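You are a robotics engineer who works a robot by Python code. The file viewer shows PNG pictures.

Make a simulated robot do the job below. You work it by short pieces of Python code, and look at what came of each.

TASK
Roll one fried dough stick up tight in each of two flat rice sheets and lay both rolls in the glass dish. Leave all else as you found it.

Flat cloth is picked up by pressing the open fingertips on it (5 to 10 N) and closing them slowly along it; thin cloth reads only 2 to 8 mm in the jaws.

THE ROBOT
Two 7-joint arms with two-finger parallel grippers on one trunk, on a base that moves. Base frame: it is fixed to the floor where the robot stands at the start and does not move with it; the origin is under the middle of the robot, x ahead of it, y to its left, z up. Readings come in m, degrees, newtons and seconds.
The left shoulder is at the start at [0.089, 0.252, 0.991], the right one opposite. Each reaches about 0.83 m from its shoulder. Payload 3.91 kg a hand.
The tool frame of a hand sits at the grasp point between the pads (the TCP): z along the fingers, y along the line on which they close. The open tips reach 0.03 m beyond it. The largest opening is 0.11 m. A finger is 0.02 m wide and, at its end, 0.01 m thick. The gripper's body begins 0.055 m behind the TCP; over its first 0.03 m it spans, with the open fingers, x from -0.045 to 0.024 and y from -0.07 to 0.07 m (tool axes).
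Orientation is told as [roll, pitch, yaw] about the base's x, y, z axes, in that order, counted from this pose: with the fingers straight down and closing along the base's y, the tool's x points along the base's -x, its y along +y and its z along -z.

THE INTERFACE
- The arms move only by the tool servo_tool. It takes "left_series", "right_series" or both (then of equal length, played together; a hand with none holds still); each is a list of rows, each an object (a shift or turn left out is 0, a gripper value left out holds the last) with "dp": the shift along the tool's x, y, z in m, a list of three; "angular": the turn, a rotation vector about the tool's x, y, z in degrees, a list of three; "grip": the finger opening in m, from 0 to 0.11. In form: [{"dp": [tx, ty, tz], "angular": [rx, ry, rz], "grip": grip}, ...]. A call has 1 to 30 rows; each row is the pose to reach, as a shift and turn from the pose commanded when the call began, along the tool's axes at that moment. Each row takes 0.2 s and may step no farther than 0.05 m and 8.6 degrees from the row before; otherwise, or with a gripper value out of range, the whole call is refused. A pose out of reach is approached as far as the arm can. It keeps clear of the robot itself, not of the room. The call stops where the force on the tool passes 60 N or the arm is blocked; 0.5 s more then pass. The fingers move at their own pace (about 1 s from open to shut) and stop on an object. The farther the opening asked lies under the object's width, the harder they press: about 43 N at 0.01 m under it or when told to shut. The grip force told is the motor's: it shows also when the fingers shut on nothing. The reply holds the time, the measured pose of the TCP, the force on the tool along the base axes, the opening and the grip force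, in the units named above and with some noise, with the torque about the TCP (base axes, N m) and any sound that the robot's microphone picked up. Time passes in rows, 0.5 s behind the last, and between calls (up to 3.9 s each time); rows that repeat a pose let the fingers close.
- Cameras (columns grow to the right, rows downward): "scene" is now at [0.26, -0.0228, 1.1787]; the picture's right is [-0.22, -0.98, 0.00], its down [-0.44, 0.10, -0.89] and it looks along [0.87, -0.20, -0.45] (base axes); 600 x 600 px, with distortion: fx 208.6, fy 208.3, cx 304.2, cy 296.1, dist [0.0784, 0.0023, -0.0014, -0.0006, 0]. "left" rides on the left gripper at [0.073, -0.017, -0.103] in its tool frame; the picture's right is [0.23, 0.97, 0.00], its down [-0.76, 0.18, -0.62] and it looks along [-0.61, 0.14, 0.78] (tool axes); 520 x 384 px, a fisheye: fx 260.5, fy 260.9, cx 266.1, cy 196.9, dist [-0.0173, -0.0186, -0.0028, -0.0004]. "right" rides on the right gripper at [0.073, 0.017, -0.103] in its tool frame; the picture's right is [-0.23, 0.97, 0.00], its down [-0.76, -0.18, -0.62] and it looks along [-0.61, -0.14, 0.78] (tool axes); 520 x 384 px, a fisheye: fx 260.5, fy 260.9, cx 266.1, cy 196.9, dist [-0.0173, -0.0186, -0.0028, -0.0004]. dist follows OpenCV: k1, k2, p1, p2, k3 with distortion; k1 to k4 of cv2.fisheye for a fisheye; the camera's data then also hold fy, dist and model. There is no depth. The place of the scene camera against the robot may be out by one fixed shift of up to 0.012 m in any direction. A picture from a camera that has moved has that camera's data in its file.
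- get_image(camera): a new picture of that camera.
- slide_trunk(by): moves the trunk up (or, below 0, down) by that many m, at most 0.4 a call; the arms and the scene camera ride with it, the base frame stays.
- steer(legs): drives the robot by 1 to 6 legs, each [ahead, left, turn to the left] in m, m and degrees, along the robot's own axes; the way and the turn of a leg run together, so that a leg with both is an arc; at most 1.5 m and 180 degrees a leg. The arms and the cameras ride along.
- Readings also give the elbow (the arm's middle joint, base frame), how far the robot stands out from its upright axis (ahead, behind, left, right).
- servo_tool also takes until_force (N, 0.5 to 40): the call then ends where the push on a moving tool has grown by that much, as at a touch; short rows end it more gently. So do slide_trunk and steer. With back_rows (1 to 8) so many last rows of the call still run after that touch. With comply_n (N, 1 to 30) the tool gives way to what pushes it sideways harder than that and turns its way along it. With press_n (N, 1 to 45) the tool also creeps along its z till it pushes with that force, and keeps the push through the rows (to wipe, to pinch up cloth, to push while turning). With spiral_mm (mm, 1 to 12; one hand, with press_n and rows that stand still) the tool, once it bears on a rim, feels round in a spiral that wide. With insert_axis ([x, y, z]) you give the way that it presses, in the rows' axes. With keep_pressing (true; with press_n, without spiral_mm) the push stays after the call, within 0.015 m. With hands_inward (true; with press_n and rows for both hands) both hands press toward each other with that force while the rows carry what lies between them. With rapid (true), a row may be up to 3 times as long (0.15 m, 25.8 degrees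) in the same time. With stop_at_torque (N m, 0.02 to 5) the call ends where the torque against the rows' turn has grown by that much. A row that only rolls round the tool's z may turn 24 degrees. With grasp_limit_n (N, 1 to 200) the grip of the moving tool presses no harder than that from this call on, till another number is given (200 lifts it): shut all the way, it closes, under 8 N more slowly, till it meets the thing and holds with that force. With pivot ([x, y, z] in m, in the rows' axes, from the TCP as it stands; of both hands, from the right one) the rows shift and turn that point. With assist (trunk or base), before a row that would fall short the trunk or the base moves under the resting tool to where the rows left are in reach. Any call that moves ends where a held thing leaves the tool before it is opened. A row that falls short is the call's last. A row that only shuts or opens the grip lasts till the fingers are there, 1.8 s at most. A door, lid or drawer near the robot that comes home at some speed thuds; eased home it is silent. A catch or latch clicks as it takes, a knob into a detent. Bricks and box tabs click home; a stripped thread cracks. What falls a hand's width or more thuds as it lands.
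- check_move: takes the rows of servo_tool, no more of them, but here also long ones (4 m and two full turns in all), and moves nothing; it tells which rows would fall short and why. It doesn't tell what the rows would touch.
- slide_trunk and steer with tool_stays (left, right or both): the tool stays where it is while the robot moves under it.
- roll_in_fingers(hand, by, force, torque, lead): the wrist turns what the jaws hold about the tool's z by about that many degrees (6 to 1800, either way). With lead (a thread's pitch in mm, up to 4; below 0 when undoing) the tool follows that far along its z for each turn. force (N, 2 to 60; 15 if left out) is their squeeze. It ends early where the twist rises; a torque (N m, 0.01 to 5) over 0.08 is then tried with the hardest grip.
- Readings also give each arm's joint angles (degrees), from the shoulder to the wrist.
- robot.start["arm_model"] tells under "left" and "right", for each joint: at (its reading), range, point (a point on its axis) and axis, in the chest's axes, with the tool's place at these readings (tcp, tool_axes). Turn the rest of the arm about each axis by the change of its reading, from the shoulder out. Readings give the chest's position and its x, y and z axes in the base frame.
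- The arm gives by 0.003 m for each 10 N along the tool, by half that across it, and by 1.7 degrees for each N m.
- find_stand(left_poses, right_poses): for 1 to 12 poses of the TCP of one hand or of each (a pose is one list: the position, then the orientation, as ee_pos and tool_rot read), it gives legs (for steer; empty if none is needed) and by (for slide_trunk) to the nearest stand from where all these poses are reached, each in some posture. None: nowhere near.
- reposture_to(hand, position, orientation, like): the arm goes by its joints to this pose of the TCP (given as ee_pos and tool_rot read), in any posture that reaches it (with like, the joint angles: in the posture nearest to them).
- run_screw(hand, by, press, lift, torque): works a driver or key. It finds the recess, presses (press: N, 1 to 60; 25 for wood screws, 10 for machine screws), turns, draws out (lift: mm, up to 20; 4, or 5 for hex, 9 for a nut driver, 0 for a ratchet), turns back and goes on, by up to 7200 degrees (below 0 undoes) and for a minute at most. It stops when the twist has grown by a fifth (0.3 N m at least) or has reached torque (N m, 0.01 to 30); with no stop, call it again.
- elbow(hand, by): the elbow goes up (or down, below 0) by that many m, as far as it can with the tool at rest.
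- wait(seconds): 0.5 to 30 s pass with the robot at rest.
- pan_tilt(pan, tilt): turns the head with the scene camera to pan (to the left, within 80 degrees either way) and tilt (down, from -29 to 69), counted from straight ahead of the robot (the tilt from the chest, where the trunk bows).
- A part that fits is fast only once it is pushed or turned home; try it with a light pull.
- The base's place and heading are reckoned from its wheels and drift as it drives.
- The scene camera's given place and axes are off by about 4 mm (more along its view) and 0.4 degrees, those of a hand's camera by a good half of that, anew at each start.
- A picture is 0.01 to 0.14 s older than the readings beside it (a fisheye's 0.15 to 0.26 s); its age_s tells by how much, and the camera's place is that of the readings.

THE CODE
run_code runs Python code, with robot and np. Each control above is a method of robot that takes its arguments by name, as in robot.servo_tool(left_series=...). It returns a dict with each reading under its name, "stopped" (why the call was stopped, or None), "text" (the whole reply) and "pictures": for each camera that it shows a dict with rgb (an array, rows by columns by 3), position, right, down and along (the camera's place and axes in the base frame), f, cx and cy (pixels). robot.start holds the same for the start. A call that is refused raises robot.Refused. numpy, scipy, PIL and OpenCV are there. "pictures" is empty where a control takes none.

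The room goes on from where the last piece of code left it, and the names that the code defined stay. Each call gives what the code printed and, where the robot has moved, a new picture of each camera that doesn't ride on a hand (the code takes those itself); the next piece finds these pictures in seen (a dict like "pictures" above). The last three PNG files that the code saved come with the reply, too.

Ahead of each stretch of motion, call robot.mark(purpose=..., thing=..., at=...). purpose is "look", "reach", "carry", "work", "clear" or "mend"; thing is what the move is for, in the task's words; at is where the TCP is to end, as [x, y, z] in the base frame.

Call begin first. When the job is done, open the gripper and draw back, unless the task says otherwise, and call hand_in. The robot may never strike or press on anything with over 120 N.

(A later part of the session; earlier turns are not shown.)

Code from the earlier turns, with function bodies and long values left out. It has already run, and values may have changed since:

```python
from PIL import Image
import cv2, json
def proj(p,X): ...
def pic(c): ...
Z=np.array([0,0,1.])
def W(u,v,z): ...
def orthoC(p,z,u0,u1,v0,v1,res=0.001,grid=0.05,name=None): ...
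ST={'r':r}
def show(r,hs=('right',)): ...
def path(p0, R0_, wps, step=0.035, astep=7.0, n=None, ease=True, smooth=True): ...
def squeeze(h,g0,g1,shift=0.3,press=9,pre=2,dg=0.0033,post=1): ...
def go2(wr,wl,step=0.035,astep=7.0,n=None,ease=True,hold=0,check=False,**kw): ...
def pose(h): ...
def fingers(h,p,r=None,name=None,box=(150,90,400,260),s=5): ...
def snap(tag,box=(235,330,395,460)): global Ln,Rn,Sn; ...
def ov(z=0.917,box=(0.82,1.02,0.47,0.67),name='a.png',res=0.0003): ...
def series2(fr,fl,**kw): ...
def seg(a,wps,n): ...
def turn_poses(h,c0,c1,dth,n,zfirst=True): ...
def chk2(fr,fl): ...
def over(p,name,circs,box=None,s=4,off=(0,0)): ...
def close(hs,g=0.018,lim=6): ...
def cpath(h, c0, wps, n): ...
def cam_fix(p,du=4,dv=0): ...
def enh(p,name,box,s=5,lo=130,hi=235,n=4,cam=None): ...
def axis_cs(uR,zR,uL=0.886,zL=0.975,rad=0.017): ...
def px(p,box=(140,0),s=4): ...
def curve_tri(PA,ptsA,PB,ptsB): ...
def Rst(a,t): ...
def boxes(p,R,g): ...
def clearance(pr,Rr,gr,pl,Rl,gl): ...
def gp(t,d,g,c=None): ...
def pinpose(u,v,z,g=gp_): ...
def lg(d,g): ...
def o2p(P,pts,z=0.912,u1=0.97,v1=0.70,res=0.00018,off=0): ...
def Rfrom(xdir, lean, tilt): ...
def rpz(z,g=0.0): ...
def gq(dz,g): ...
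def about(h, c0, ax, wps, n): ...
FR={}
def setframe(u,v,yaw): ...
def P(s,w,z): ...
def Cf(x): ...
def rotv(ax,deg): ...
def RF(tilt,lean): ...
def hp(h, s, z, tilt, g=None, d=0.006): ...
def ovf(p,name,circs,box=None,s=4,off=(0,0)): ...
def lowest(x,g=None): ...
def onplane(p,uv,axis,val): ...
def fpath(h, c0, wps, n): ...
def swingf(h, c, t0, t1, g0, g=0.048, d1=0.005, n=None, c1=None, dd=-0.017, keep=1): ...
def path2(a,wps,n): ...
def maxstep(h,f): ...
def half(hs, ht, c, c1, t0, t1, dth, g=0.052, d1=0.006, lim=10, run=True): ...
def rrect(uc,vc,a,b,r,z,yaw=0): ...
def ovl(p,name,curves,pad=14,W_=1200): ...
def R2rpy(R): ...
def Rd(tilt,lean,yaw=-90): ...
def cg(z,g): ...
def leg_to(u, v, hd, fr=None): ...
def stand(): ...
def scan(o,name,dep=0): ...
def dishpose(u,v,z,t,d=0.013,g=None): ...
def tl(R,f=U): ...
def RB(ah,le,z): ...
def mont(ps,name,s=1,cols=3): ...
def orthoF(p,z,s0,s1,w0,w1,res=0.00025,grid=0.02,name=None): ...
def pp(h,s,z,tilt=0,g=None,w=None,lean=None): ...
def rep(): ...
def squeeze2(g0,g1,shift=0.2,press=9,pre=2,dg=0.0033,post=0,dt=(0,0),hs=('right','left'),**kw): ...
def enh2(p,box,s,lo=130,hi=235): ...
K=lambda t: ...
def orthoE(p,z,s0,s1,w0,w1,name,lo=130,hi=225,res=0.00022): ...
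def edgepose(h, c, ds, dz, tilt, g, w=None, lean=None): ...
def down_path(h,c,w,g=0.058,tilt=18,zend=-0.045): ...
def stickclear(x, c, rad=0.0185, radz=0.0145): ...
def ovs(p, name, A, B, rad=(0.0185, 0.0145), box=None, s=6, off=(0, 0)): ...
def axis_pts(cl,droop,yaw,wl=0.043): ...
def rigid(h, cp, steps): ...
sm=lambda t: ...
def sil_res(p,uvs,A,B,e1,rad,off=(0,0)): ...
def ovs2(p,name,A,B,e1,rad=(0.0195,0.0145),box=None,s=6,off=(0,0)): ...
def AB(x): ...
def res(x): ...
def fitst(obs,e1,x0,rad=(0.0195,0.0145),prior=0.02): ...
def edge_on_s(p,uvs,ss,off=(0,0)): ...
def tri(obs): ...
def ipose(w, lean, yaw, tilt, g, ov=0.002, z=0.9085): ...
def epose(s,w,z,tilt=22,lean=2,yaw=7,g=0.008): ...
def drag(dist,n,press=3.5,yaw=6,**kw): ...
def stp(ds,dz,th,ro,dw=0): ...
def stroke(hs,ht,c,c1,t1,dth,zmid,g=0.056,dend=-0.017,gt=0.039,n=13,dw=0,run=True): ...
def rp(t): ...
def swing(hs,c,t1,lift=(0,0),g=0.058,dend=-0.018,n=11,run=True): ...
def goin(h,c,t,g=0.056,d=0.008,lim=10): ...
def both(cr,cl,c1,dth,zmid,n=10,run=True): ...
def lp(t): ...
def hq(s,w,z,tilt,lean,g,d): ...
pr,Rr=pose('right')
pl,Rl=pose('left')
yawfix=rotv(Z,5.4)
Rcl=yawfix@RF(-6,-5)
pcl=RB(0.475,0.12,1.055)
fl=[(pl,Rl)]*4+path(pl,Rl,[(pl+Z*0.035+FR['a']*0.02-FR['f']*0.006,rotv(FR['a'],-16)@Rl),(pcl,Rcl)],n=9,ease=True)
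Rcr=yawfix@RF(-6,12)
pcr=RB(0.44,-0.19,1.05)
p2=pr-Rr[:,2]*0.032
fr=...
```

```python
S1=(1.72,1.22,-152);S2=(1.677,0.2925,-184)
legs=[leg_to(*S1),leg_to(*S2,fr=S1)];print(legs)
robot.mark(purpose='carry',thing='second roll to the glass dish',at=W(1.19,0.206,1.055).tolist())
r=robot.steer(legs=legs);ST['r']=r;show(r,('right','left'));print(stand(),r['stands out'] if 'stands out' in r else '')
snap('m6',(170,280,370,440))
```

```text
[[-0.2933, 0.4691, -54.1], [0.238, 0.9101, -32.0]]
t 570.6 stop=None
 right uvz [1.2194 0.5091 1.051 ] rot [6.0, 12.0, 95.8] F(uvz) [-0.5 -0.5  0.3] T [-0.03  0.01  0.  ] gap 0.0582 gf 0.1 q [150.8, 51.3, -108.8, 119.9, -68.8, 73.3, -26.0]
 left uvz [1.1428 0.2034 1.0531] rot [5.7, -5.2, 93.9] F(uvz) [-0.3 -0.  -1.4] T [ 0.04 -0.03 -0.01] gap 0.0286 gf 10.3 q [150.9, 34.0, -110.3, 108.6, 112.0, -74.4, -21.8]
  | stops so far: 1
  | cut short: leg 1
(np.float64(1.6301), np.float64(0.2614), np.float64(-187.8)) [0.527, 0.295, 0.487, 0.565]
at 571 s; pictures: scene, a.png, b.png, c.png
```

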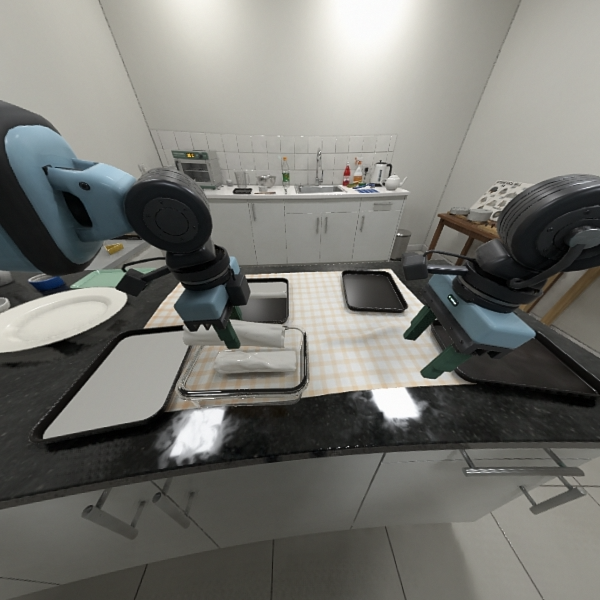

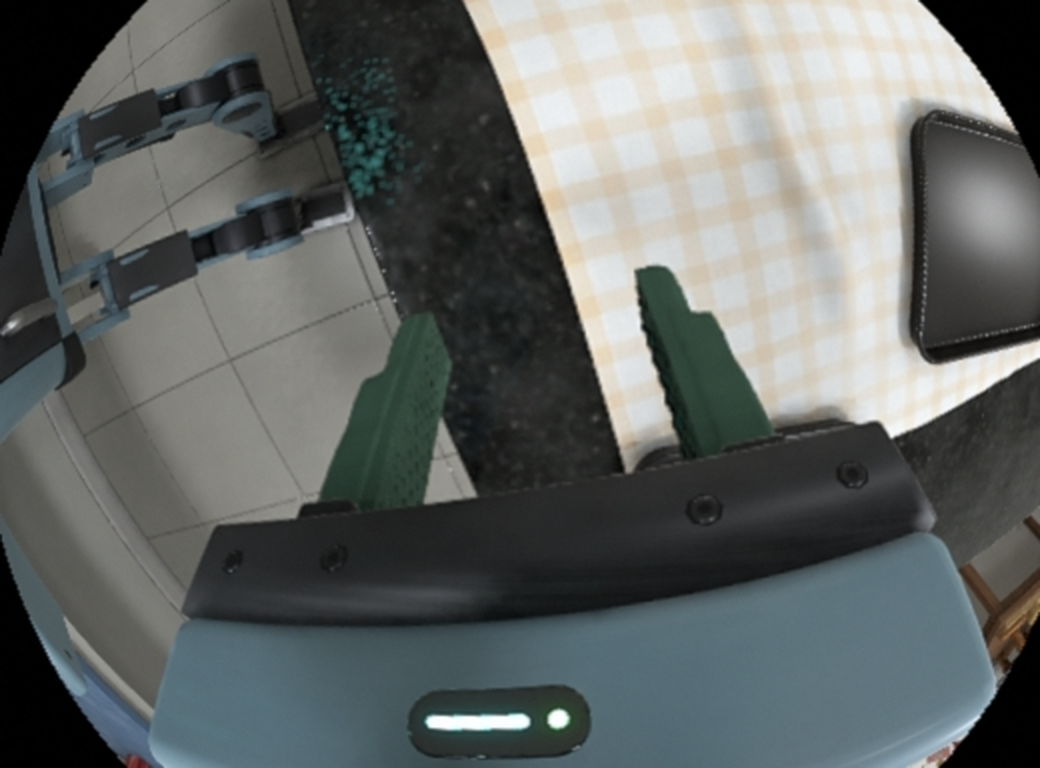

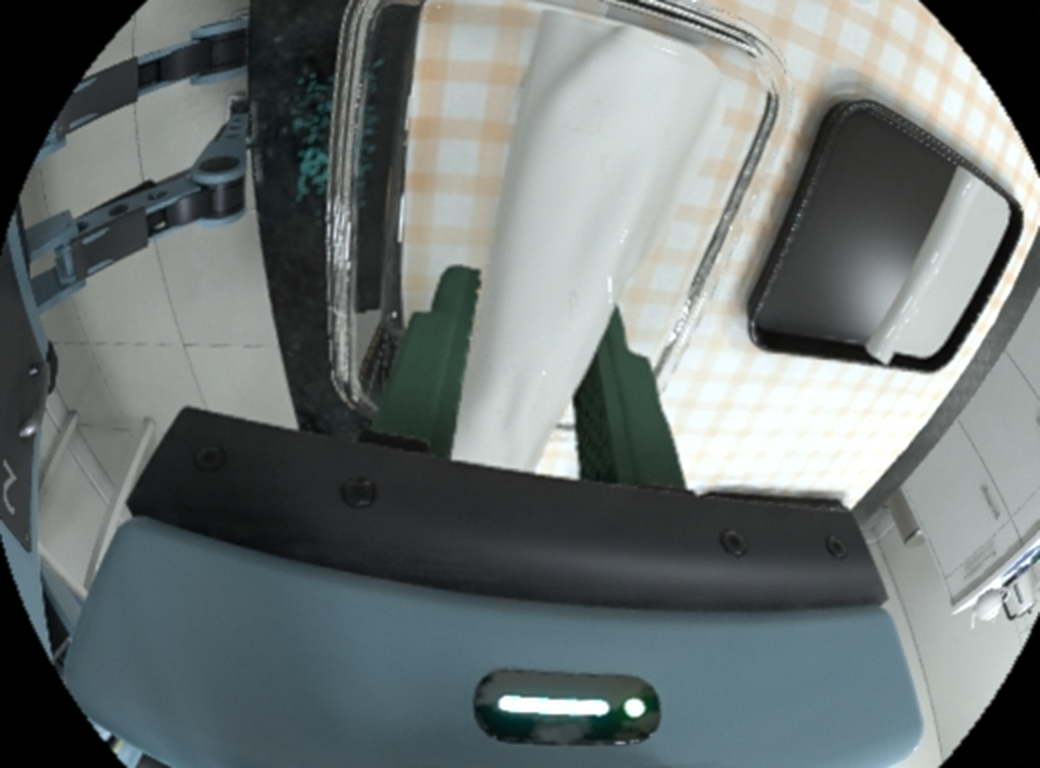

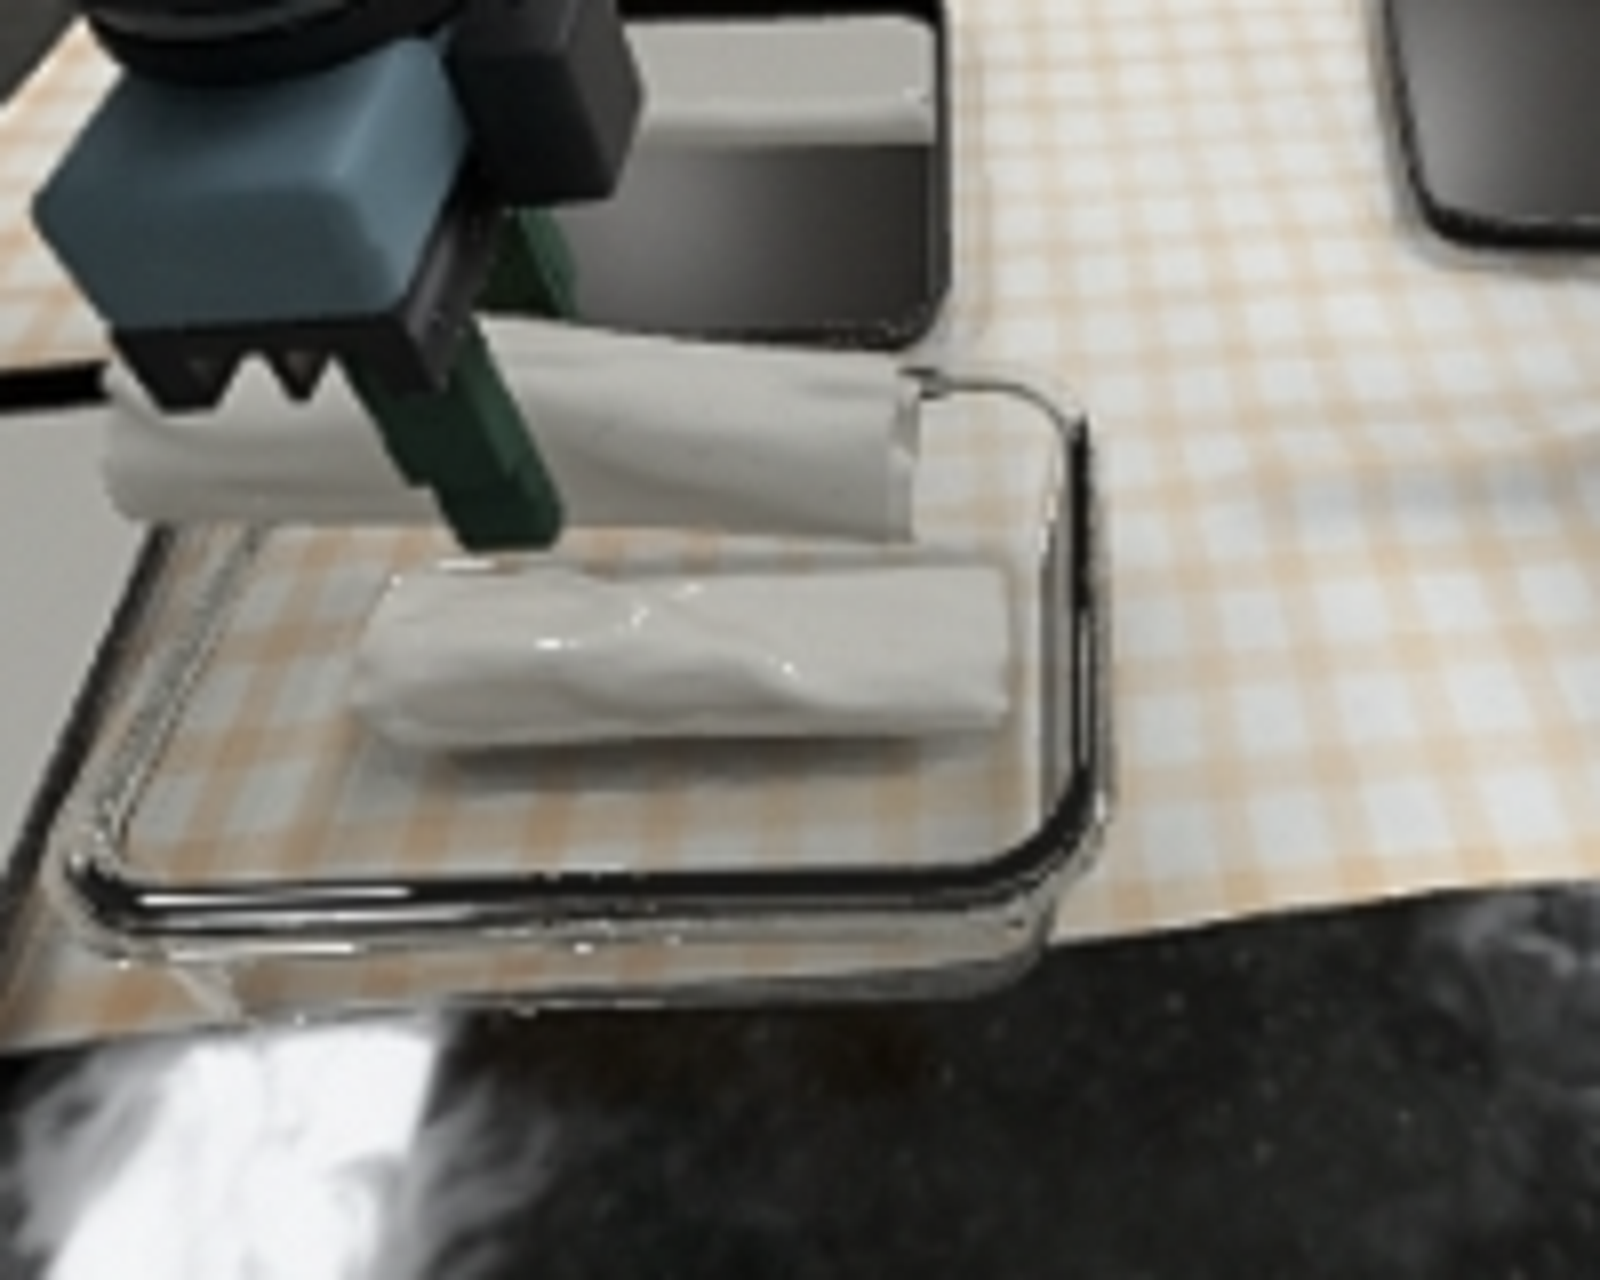

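```python
print(r['text'])
orthoC(Sn,0.962,1.03,1.33,0.03,0.40,res=0.0004,grid=0.02,name='a.png')
orthoC(Ln,0.962,1.03,1.33,0.03,0.40,res=0.0004,grid=0.02,name='b.png')
orthoC(Sn,0.921,1.03,1.33,0.03,0.40,res=0.0004,grid=0.02,name='c.png')
```

```text
time: 570.6
left_ee_pos: [1.074, 0.4403, 1.0531]
left_tool_rot: [5.7, -5.2, 93.9]
left_wrist_force: [-0.3, -0.1, -1.4]
left_ft_torque: [0.05, -0.02, -0.01]
left_finger_gap: 0.0286
left_grip_force: 10.3
left_joint angles: [150.9, 34.0, -110.3, 108.6, 112.0, -74.4, -21.8]
left_elbow: [1.257, 0.1656, 1.2732]
right_ee_pos: [1.0843, 0.7553, 1.051]
right_tool_rot: [6.0, 12.0, 95.8]
right_wrist_force: [-0.4, -0.6, 0.3]
right_ft_torque: [-0.03, 0.0, 0.0]
right_finger_gap: 0.0582
right_grip_force: 0.1
right_joint angles: [150.8, 51.3, -108.8, 119.9, -68.8, 73.3, -26.0]
right_elbow: [1.2378, 1.0759, 1.2422]
trunk travel left (down, up): [-0.388, 0.126]
robot x, y, heading: [1.538, 0.6, -175.6]
stands out: [0.527, 0.295, 0.487, 0.565]
chest position: [1.4897, 0.5989, 1.1335]
chest axes: [[-0.8811, -0.0689, -0.4679], [0.0782, -0.9969, -0.0005], [-0.4664, -0.037, 0.8838]]
head pan, tilt: [0.1, 35.1]
stops so far: 1
cut short: leg 1
at 571 s; pictures: a.png, b.png, c.png
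```

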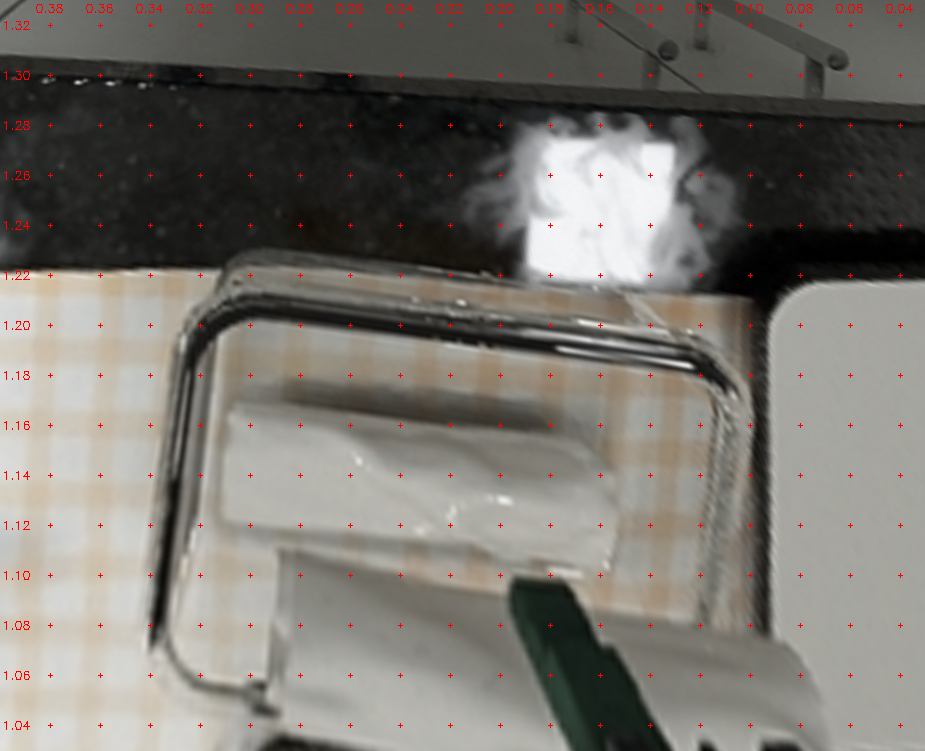

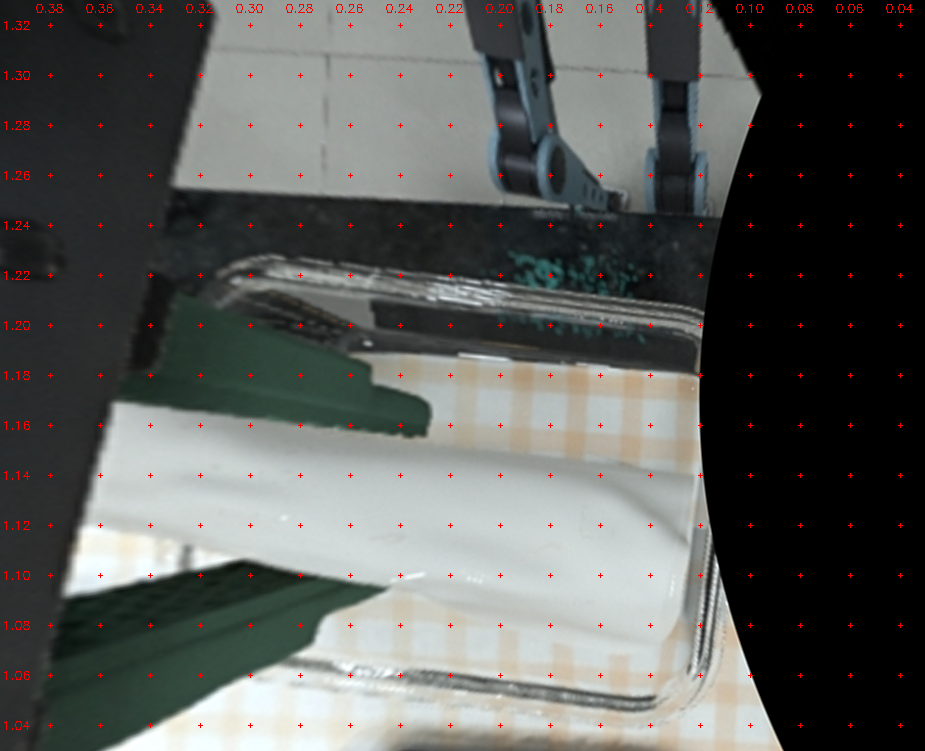

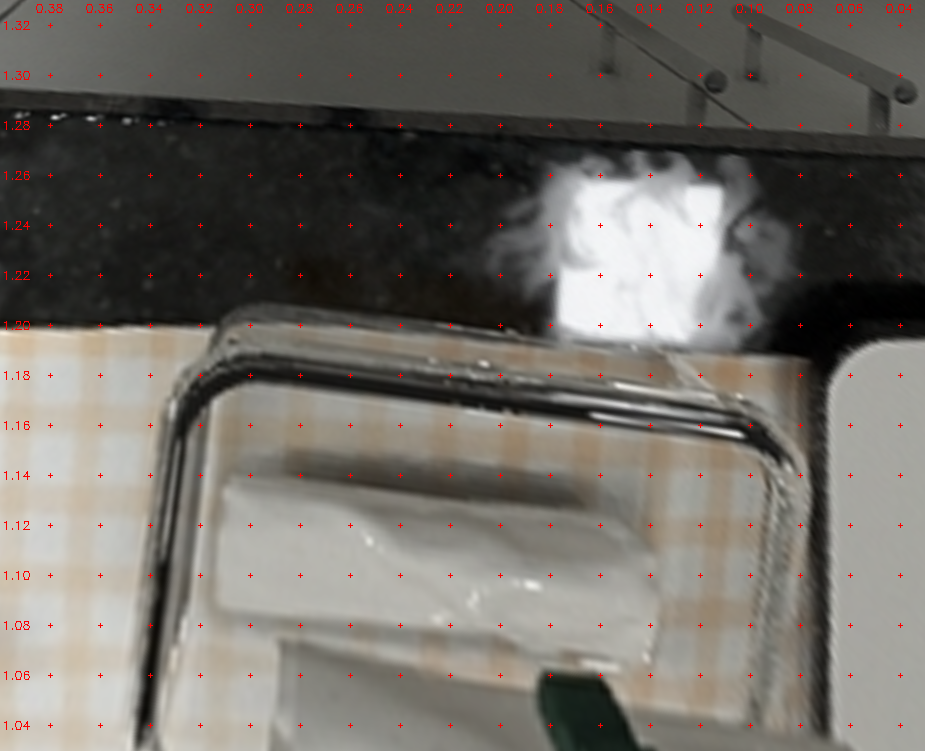

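```python
def avg(cam,n=5):
    ps=[pic(cam) for _ in range(n)];q=dict(ps[-1]);q['rgb']=np.mean([p['rgb'].astype(float) for p in ps],0).round().astype(np.uint8);return q
Sa,La=avg('scene'),avg('left')
pl,Rl=pose('left');g=0.0286
def fing(p,R,g):
    out=[]
    for sg in (-1,1):
        for y in (g/2,g/2+0.01):
            out.append((np.array([p+R@np.array([x,sg*y,z]) for x,z in [(-0.01,-0.02),(-0.01,0.03),(0.01,0.03),(0.01,-0.02)]]),(255,0,0)))
    return out
uc,vc,yw=1.131,0.221,-6.5
dish=[(rrect(uc,vc,0.074,0.104,0.022,0.962,yw),(0,0,255)),(rrect(uc,vc,0.081,0.111,0.028,0.962,yw),(0,160,255)),(rrect(uc,vc,0.059,0.088,0.015,0.906,yw),(0,200,0))]
ovl(Sa,'a.png',dish+fing(pl,Rl,g),W_=1500)
def ovb(p,name,curves,box,s):
    im=np.array(Image.fromarray(p['rgb']).crop(box).resize(((box[2]-box[0])*s,(box[3]-box[1])*s),Image.BICUBIC))
    for c_,col in curves: cv2.polylines(im,[((proj(p,c_)+0.5-np.array(box[:2]))*s).astype(np.int32)],False,col,1)
    Image.fromarray(im).save(name)
ovb(La,'b.png',dish+fing(pl,Rl,g),(140,0,420,260),5)
```

```text
at 571 s; pictures: a.png, b.png
```

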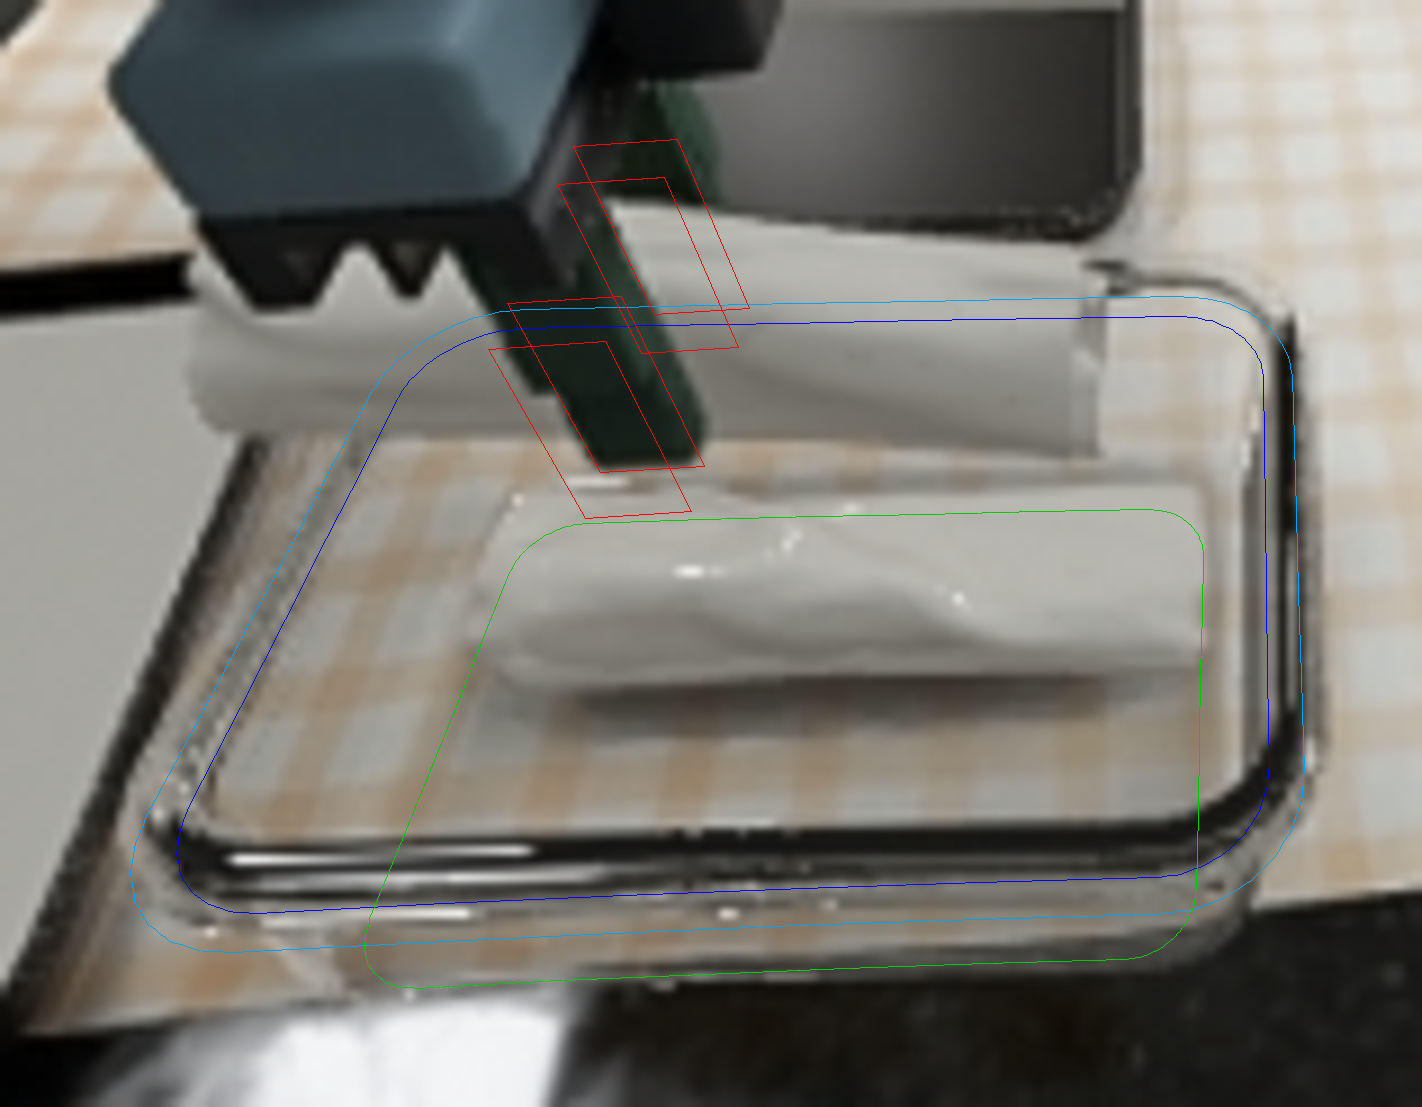

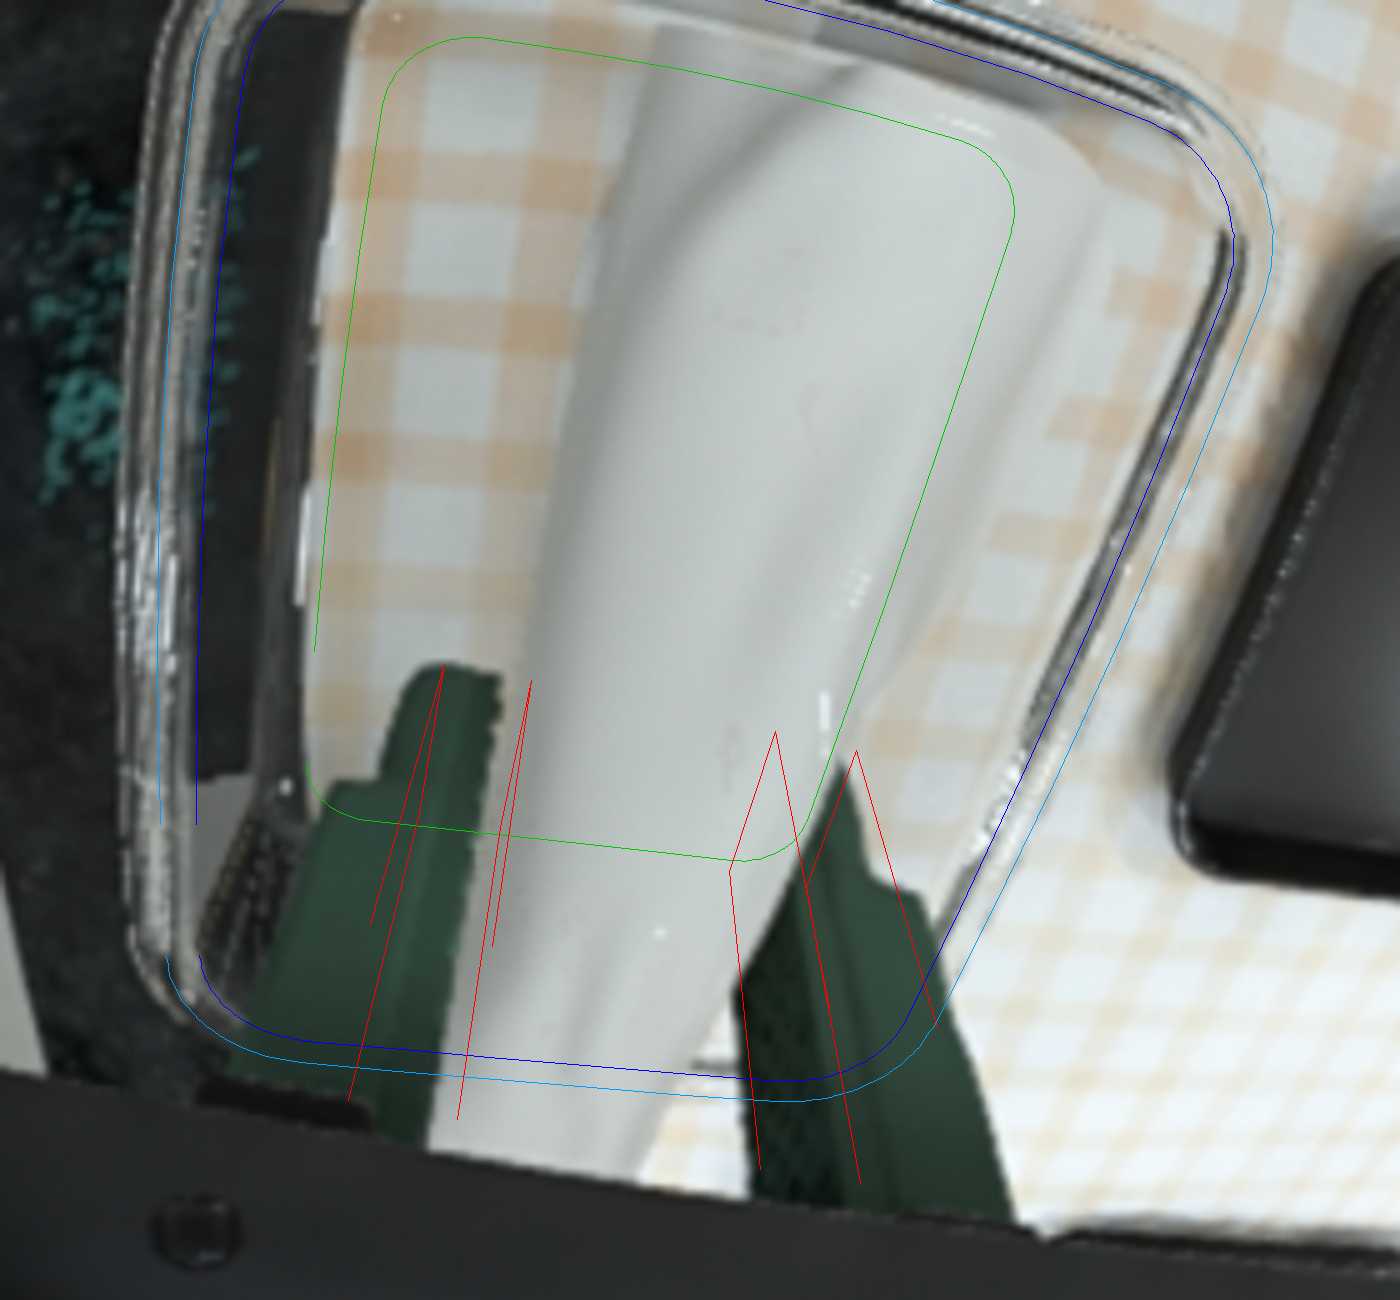

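```python
FRD=dict(FR)
setframe(1.131,0.2205,173.5)
rep()
pl,Rl=pose('left');ax0=Cf(pl+Rl[:,2]*0.018);print('axis',ax0)
def offp(p,du,dv):
    q=dict(p);q['cx']=p['cx']+du;q['cy']=p['cy']+dv;return q
So,Lo=offp(Sa,0.3,-3.5),offp(La,-3.5,-1.0)
A,B=P(ax0[0]+0.0017,ax0[1]+0.085,ax0[2]),P(ax0[0]-0.0017,ax0[1]-0.088,ax0[2])
ovs2(So,'a.png',A,B,Z,rad=(0.022,0.016),box=(170,300,320,390),s=9)
ovs2(Lo,'b.png',A,B,Z,rad=(0.022,0.016),box=(140,0,420,260),s=4)
for z in (0.01,0,-0.01,-0.02):
    print(z,[onplane(Lo,uv,'z',ax0[2]+z)-ax0 for uv in [(347,45),(340,85),(320,132)]])
orthoF(So,0.921,-0.10,0.10,-0.13,0.13,res=0.00025,name='c.png');
```

```text
right tip [-0.0521 -0.2905  1.0218] (-6, 12, -1) F [0.5 0.6 0.3] T [ 0.03 -0.    0.  ] gap 0.0582 gf 0.1
left tip [-0.0108  0.0129  1.0234] (-6, -5, -1) F [ 0.3  0.1 -1.4] T [-0.05  0.02 -0.01] gap 0.0286 gf 10.3
axis [-0.0119  0.014   1.0353]
0.01 [array([0.0182, 0.0749, 0.01  ]), array([0.0212, 0.0565, 0.01  ]), array([0.02  , 0.0314, 0.01  ])]
0 [array([0.0226, 0.0739, 0.    ]), array([0.0259, 0.0537, 0.    ]), array([0.0246, 0.0261, 0.    ])]
-0.01 [array([ 0.027 ,  0.0729, -0.01  ]), array([ 0.0306,  0.0509, -0.01  ]), array([ 0.0292,  0.0209, -0.01  ])]
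-0.02 [array([ 0.0314,  0.072 , -0.02  ]), array([ 0.0353,  0.0482, -0.02  ]), array([ 0.0338,  0.0157, -0.02  ])]
at 571 s; pictures: a.png, b.png, c.png
```

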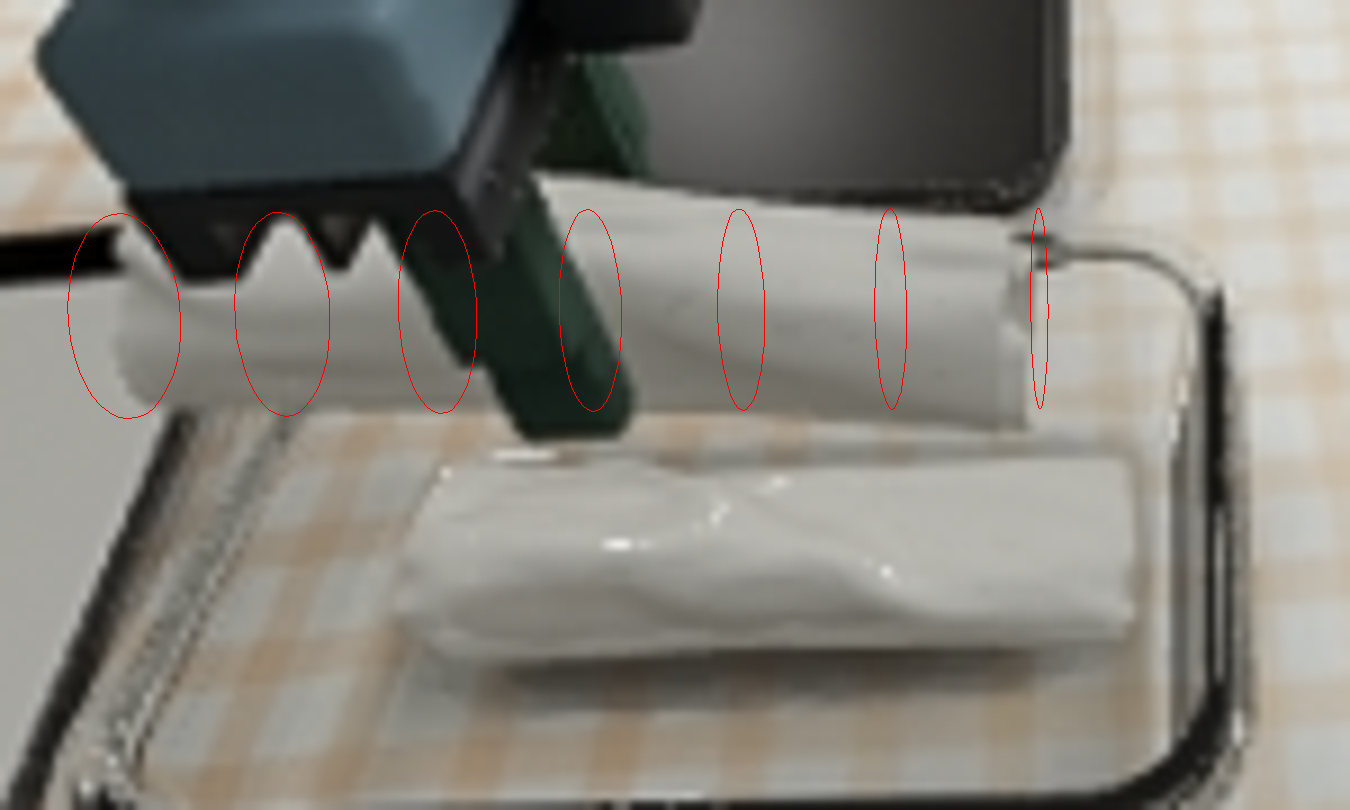

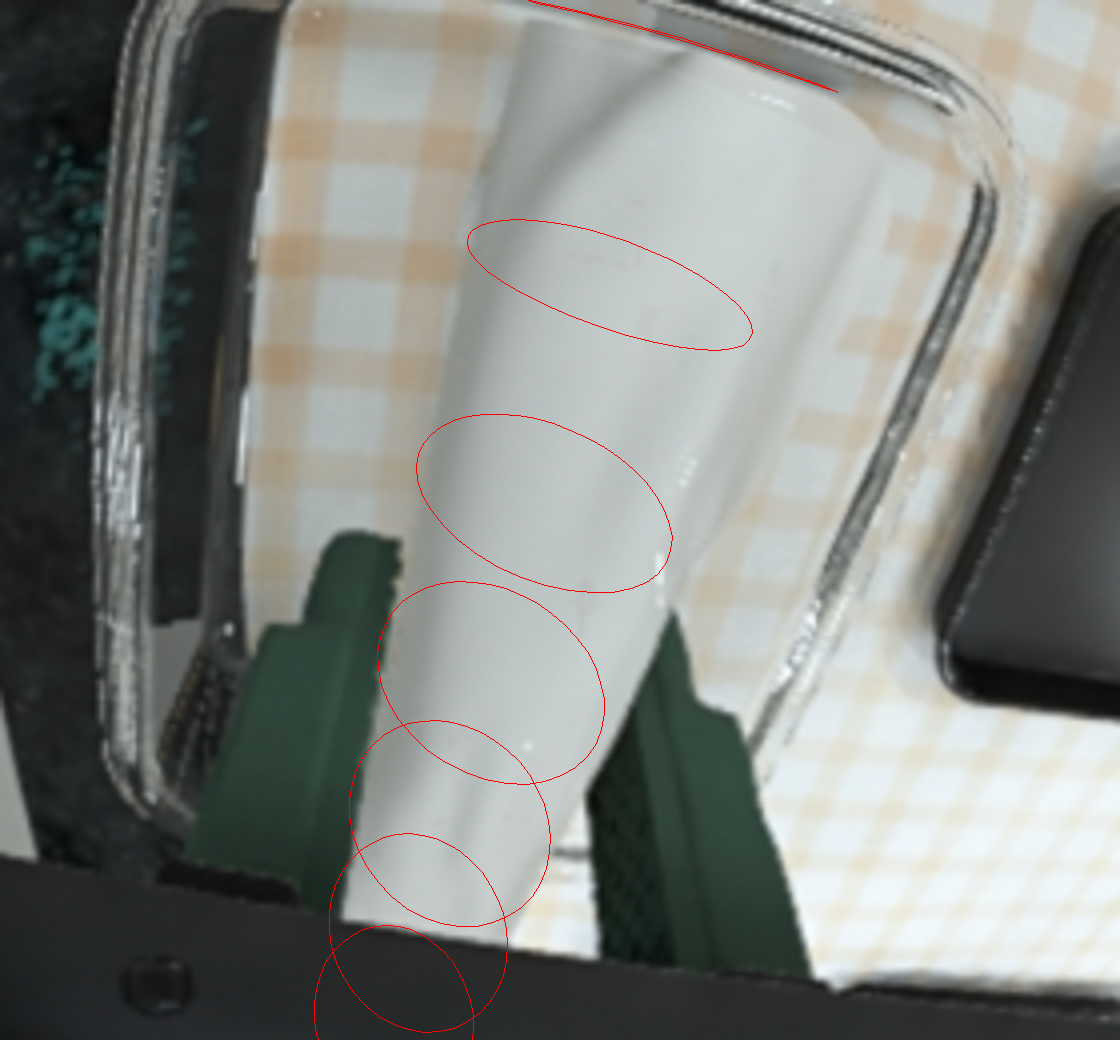

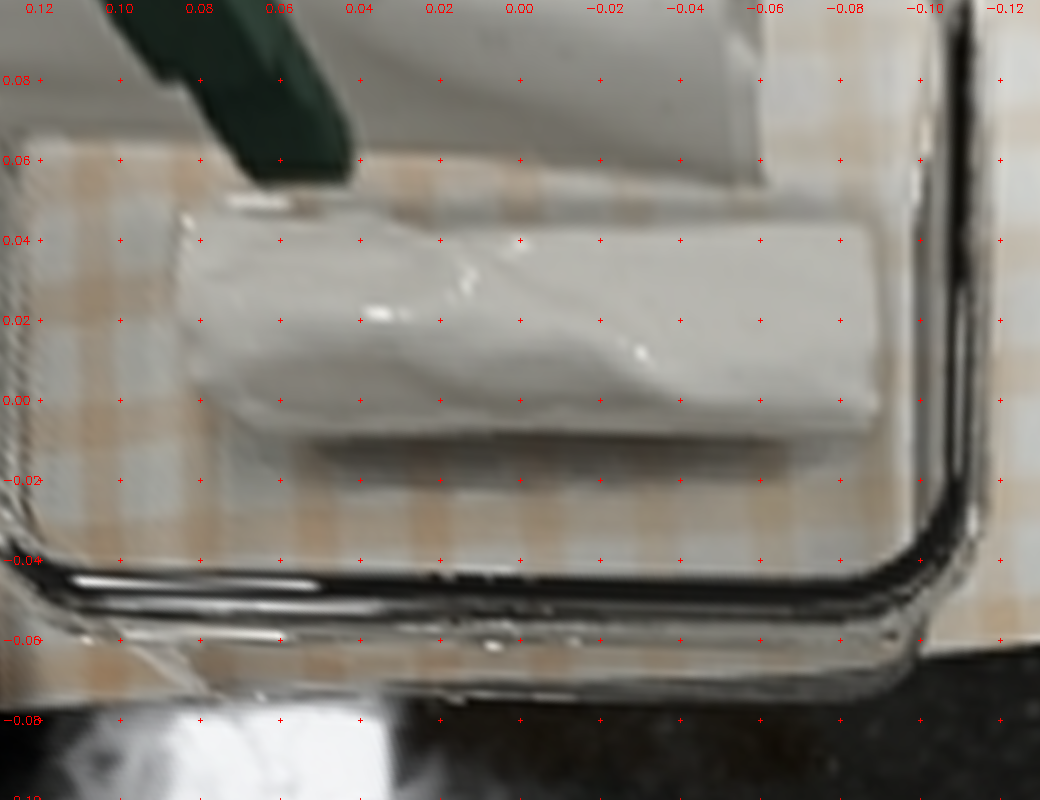

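```python
def dp2(s,w,z,tilt,lean=-7,yaw=2,g=None):
    R=rotv(Z,yaw)@RF(tilt,lean);return (P(s,w,z)-0.018*R[:,2],R,g)
wps=[dp2(-0.029,0.003,0.995,0),dp2(-0.032,0.001,0.962,2)]
f=path(*pose('left'),wps,n=7)
print([Cf(x[0]+0.018*x[1][:,2]) for x in f],maxstep('left',f))
if chk2(None,f):
    robot.mark(purpose='carry',thing='second roll into the glass dish',at=dp2(-0.027,0.001,0.9275,-10)[0].tolist())
    series2(None,f);rep()
    Sa,La=avg('scene'),avg('left');So,Lo=offp(Sa,0.3,-3.5),offp(La,-3.5,-1.0)
    pl,Rl=pose('left');ax0=Cf(pl+Rl[:,2]*0.018);print('axis',ax0)
    uc,vc=1.131,0.2205
    dish=[(rrect(uc,vc,0.075,0.104,0.022,0.962,yw),(0,0,255)),(rrect(uc,vc,0.059,0.088,0.015,0.906,yw),(0,200,0))]
    ovb(So,'a.png',dish+fing(pl,Rl,0.0286),(170,310,320,420),9);ovb(Lo,'b.png',dish+fing(pl,Rl,0.0286),(110,0,470,260),4)
```

```text
[array([-0.016 ,  0.0114,  1.0286]), array([-0.0208,  0.0083,  1.0195]), array([-0.0259,  0.005 ,  1.0072]), array([-0.0292,  0.0028,  0.9933]), array([-0.0308,  0.0017,  0.9802]), array([-0.0317,  0.0011,  0.9699]), array([-0.032,  0.001,  0.962])] [0.014 2.073]
every row is in reach
t 572.4 stop=None
 right uvz [1.2193 0.5086 1.0512] rot [6.0, 12.1, 95.8] F(uvz) [-1.  -0.7 -0.6] T [-0.    0.03 -0.01] gap 0.0582 gf 0.1 q [150.6, 51.3, -108.9, 120.0, -69.0, 73.1, -26.0]
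 left uvz [1.1615 0.2134 0.9802] rot [-1.6, -6.9, 98.0] F(uvz) [-0.2 -0.4 -1. ] T [ 0.02 -0.01  0.01] gap 0.0287 gf 9.9 q [142.7, 32.8, -113.0, 110.3, 110.6, -68.8, -16.7]
  | left joints allow a turn about the tool's z of: [160.0, -210.0]
  | stops so far: 1
right tip [-0.052 -0.29   1.022] (-6, 12, -1) F [ 0.9  0.8 -0.6] T [ 0.01 -0.03 -0.01] gap 0.0582 gf 0.1
left tip [-0.0318  0.      0.9504] (1, -7, 2) F [ 0.1  0.4 -1. ] T [-0.02  0.01  0.01] gap 0.0287 gf 9.9
axis [-0.0315  0.0015  0.9623]
at 572 s; pictures: scene, a.png, b.png
```

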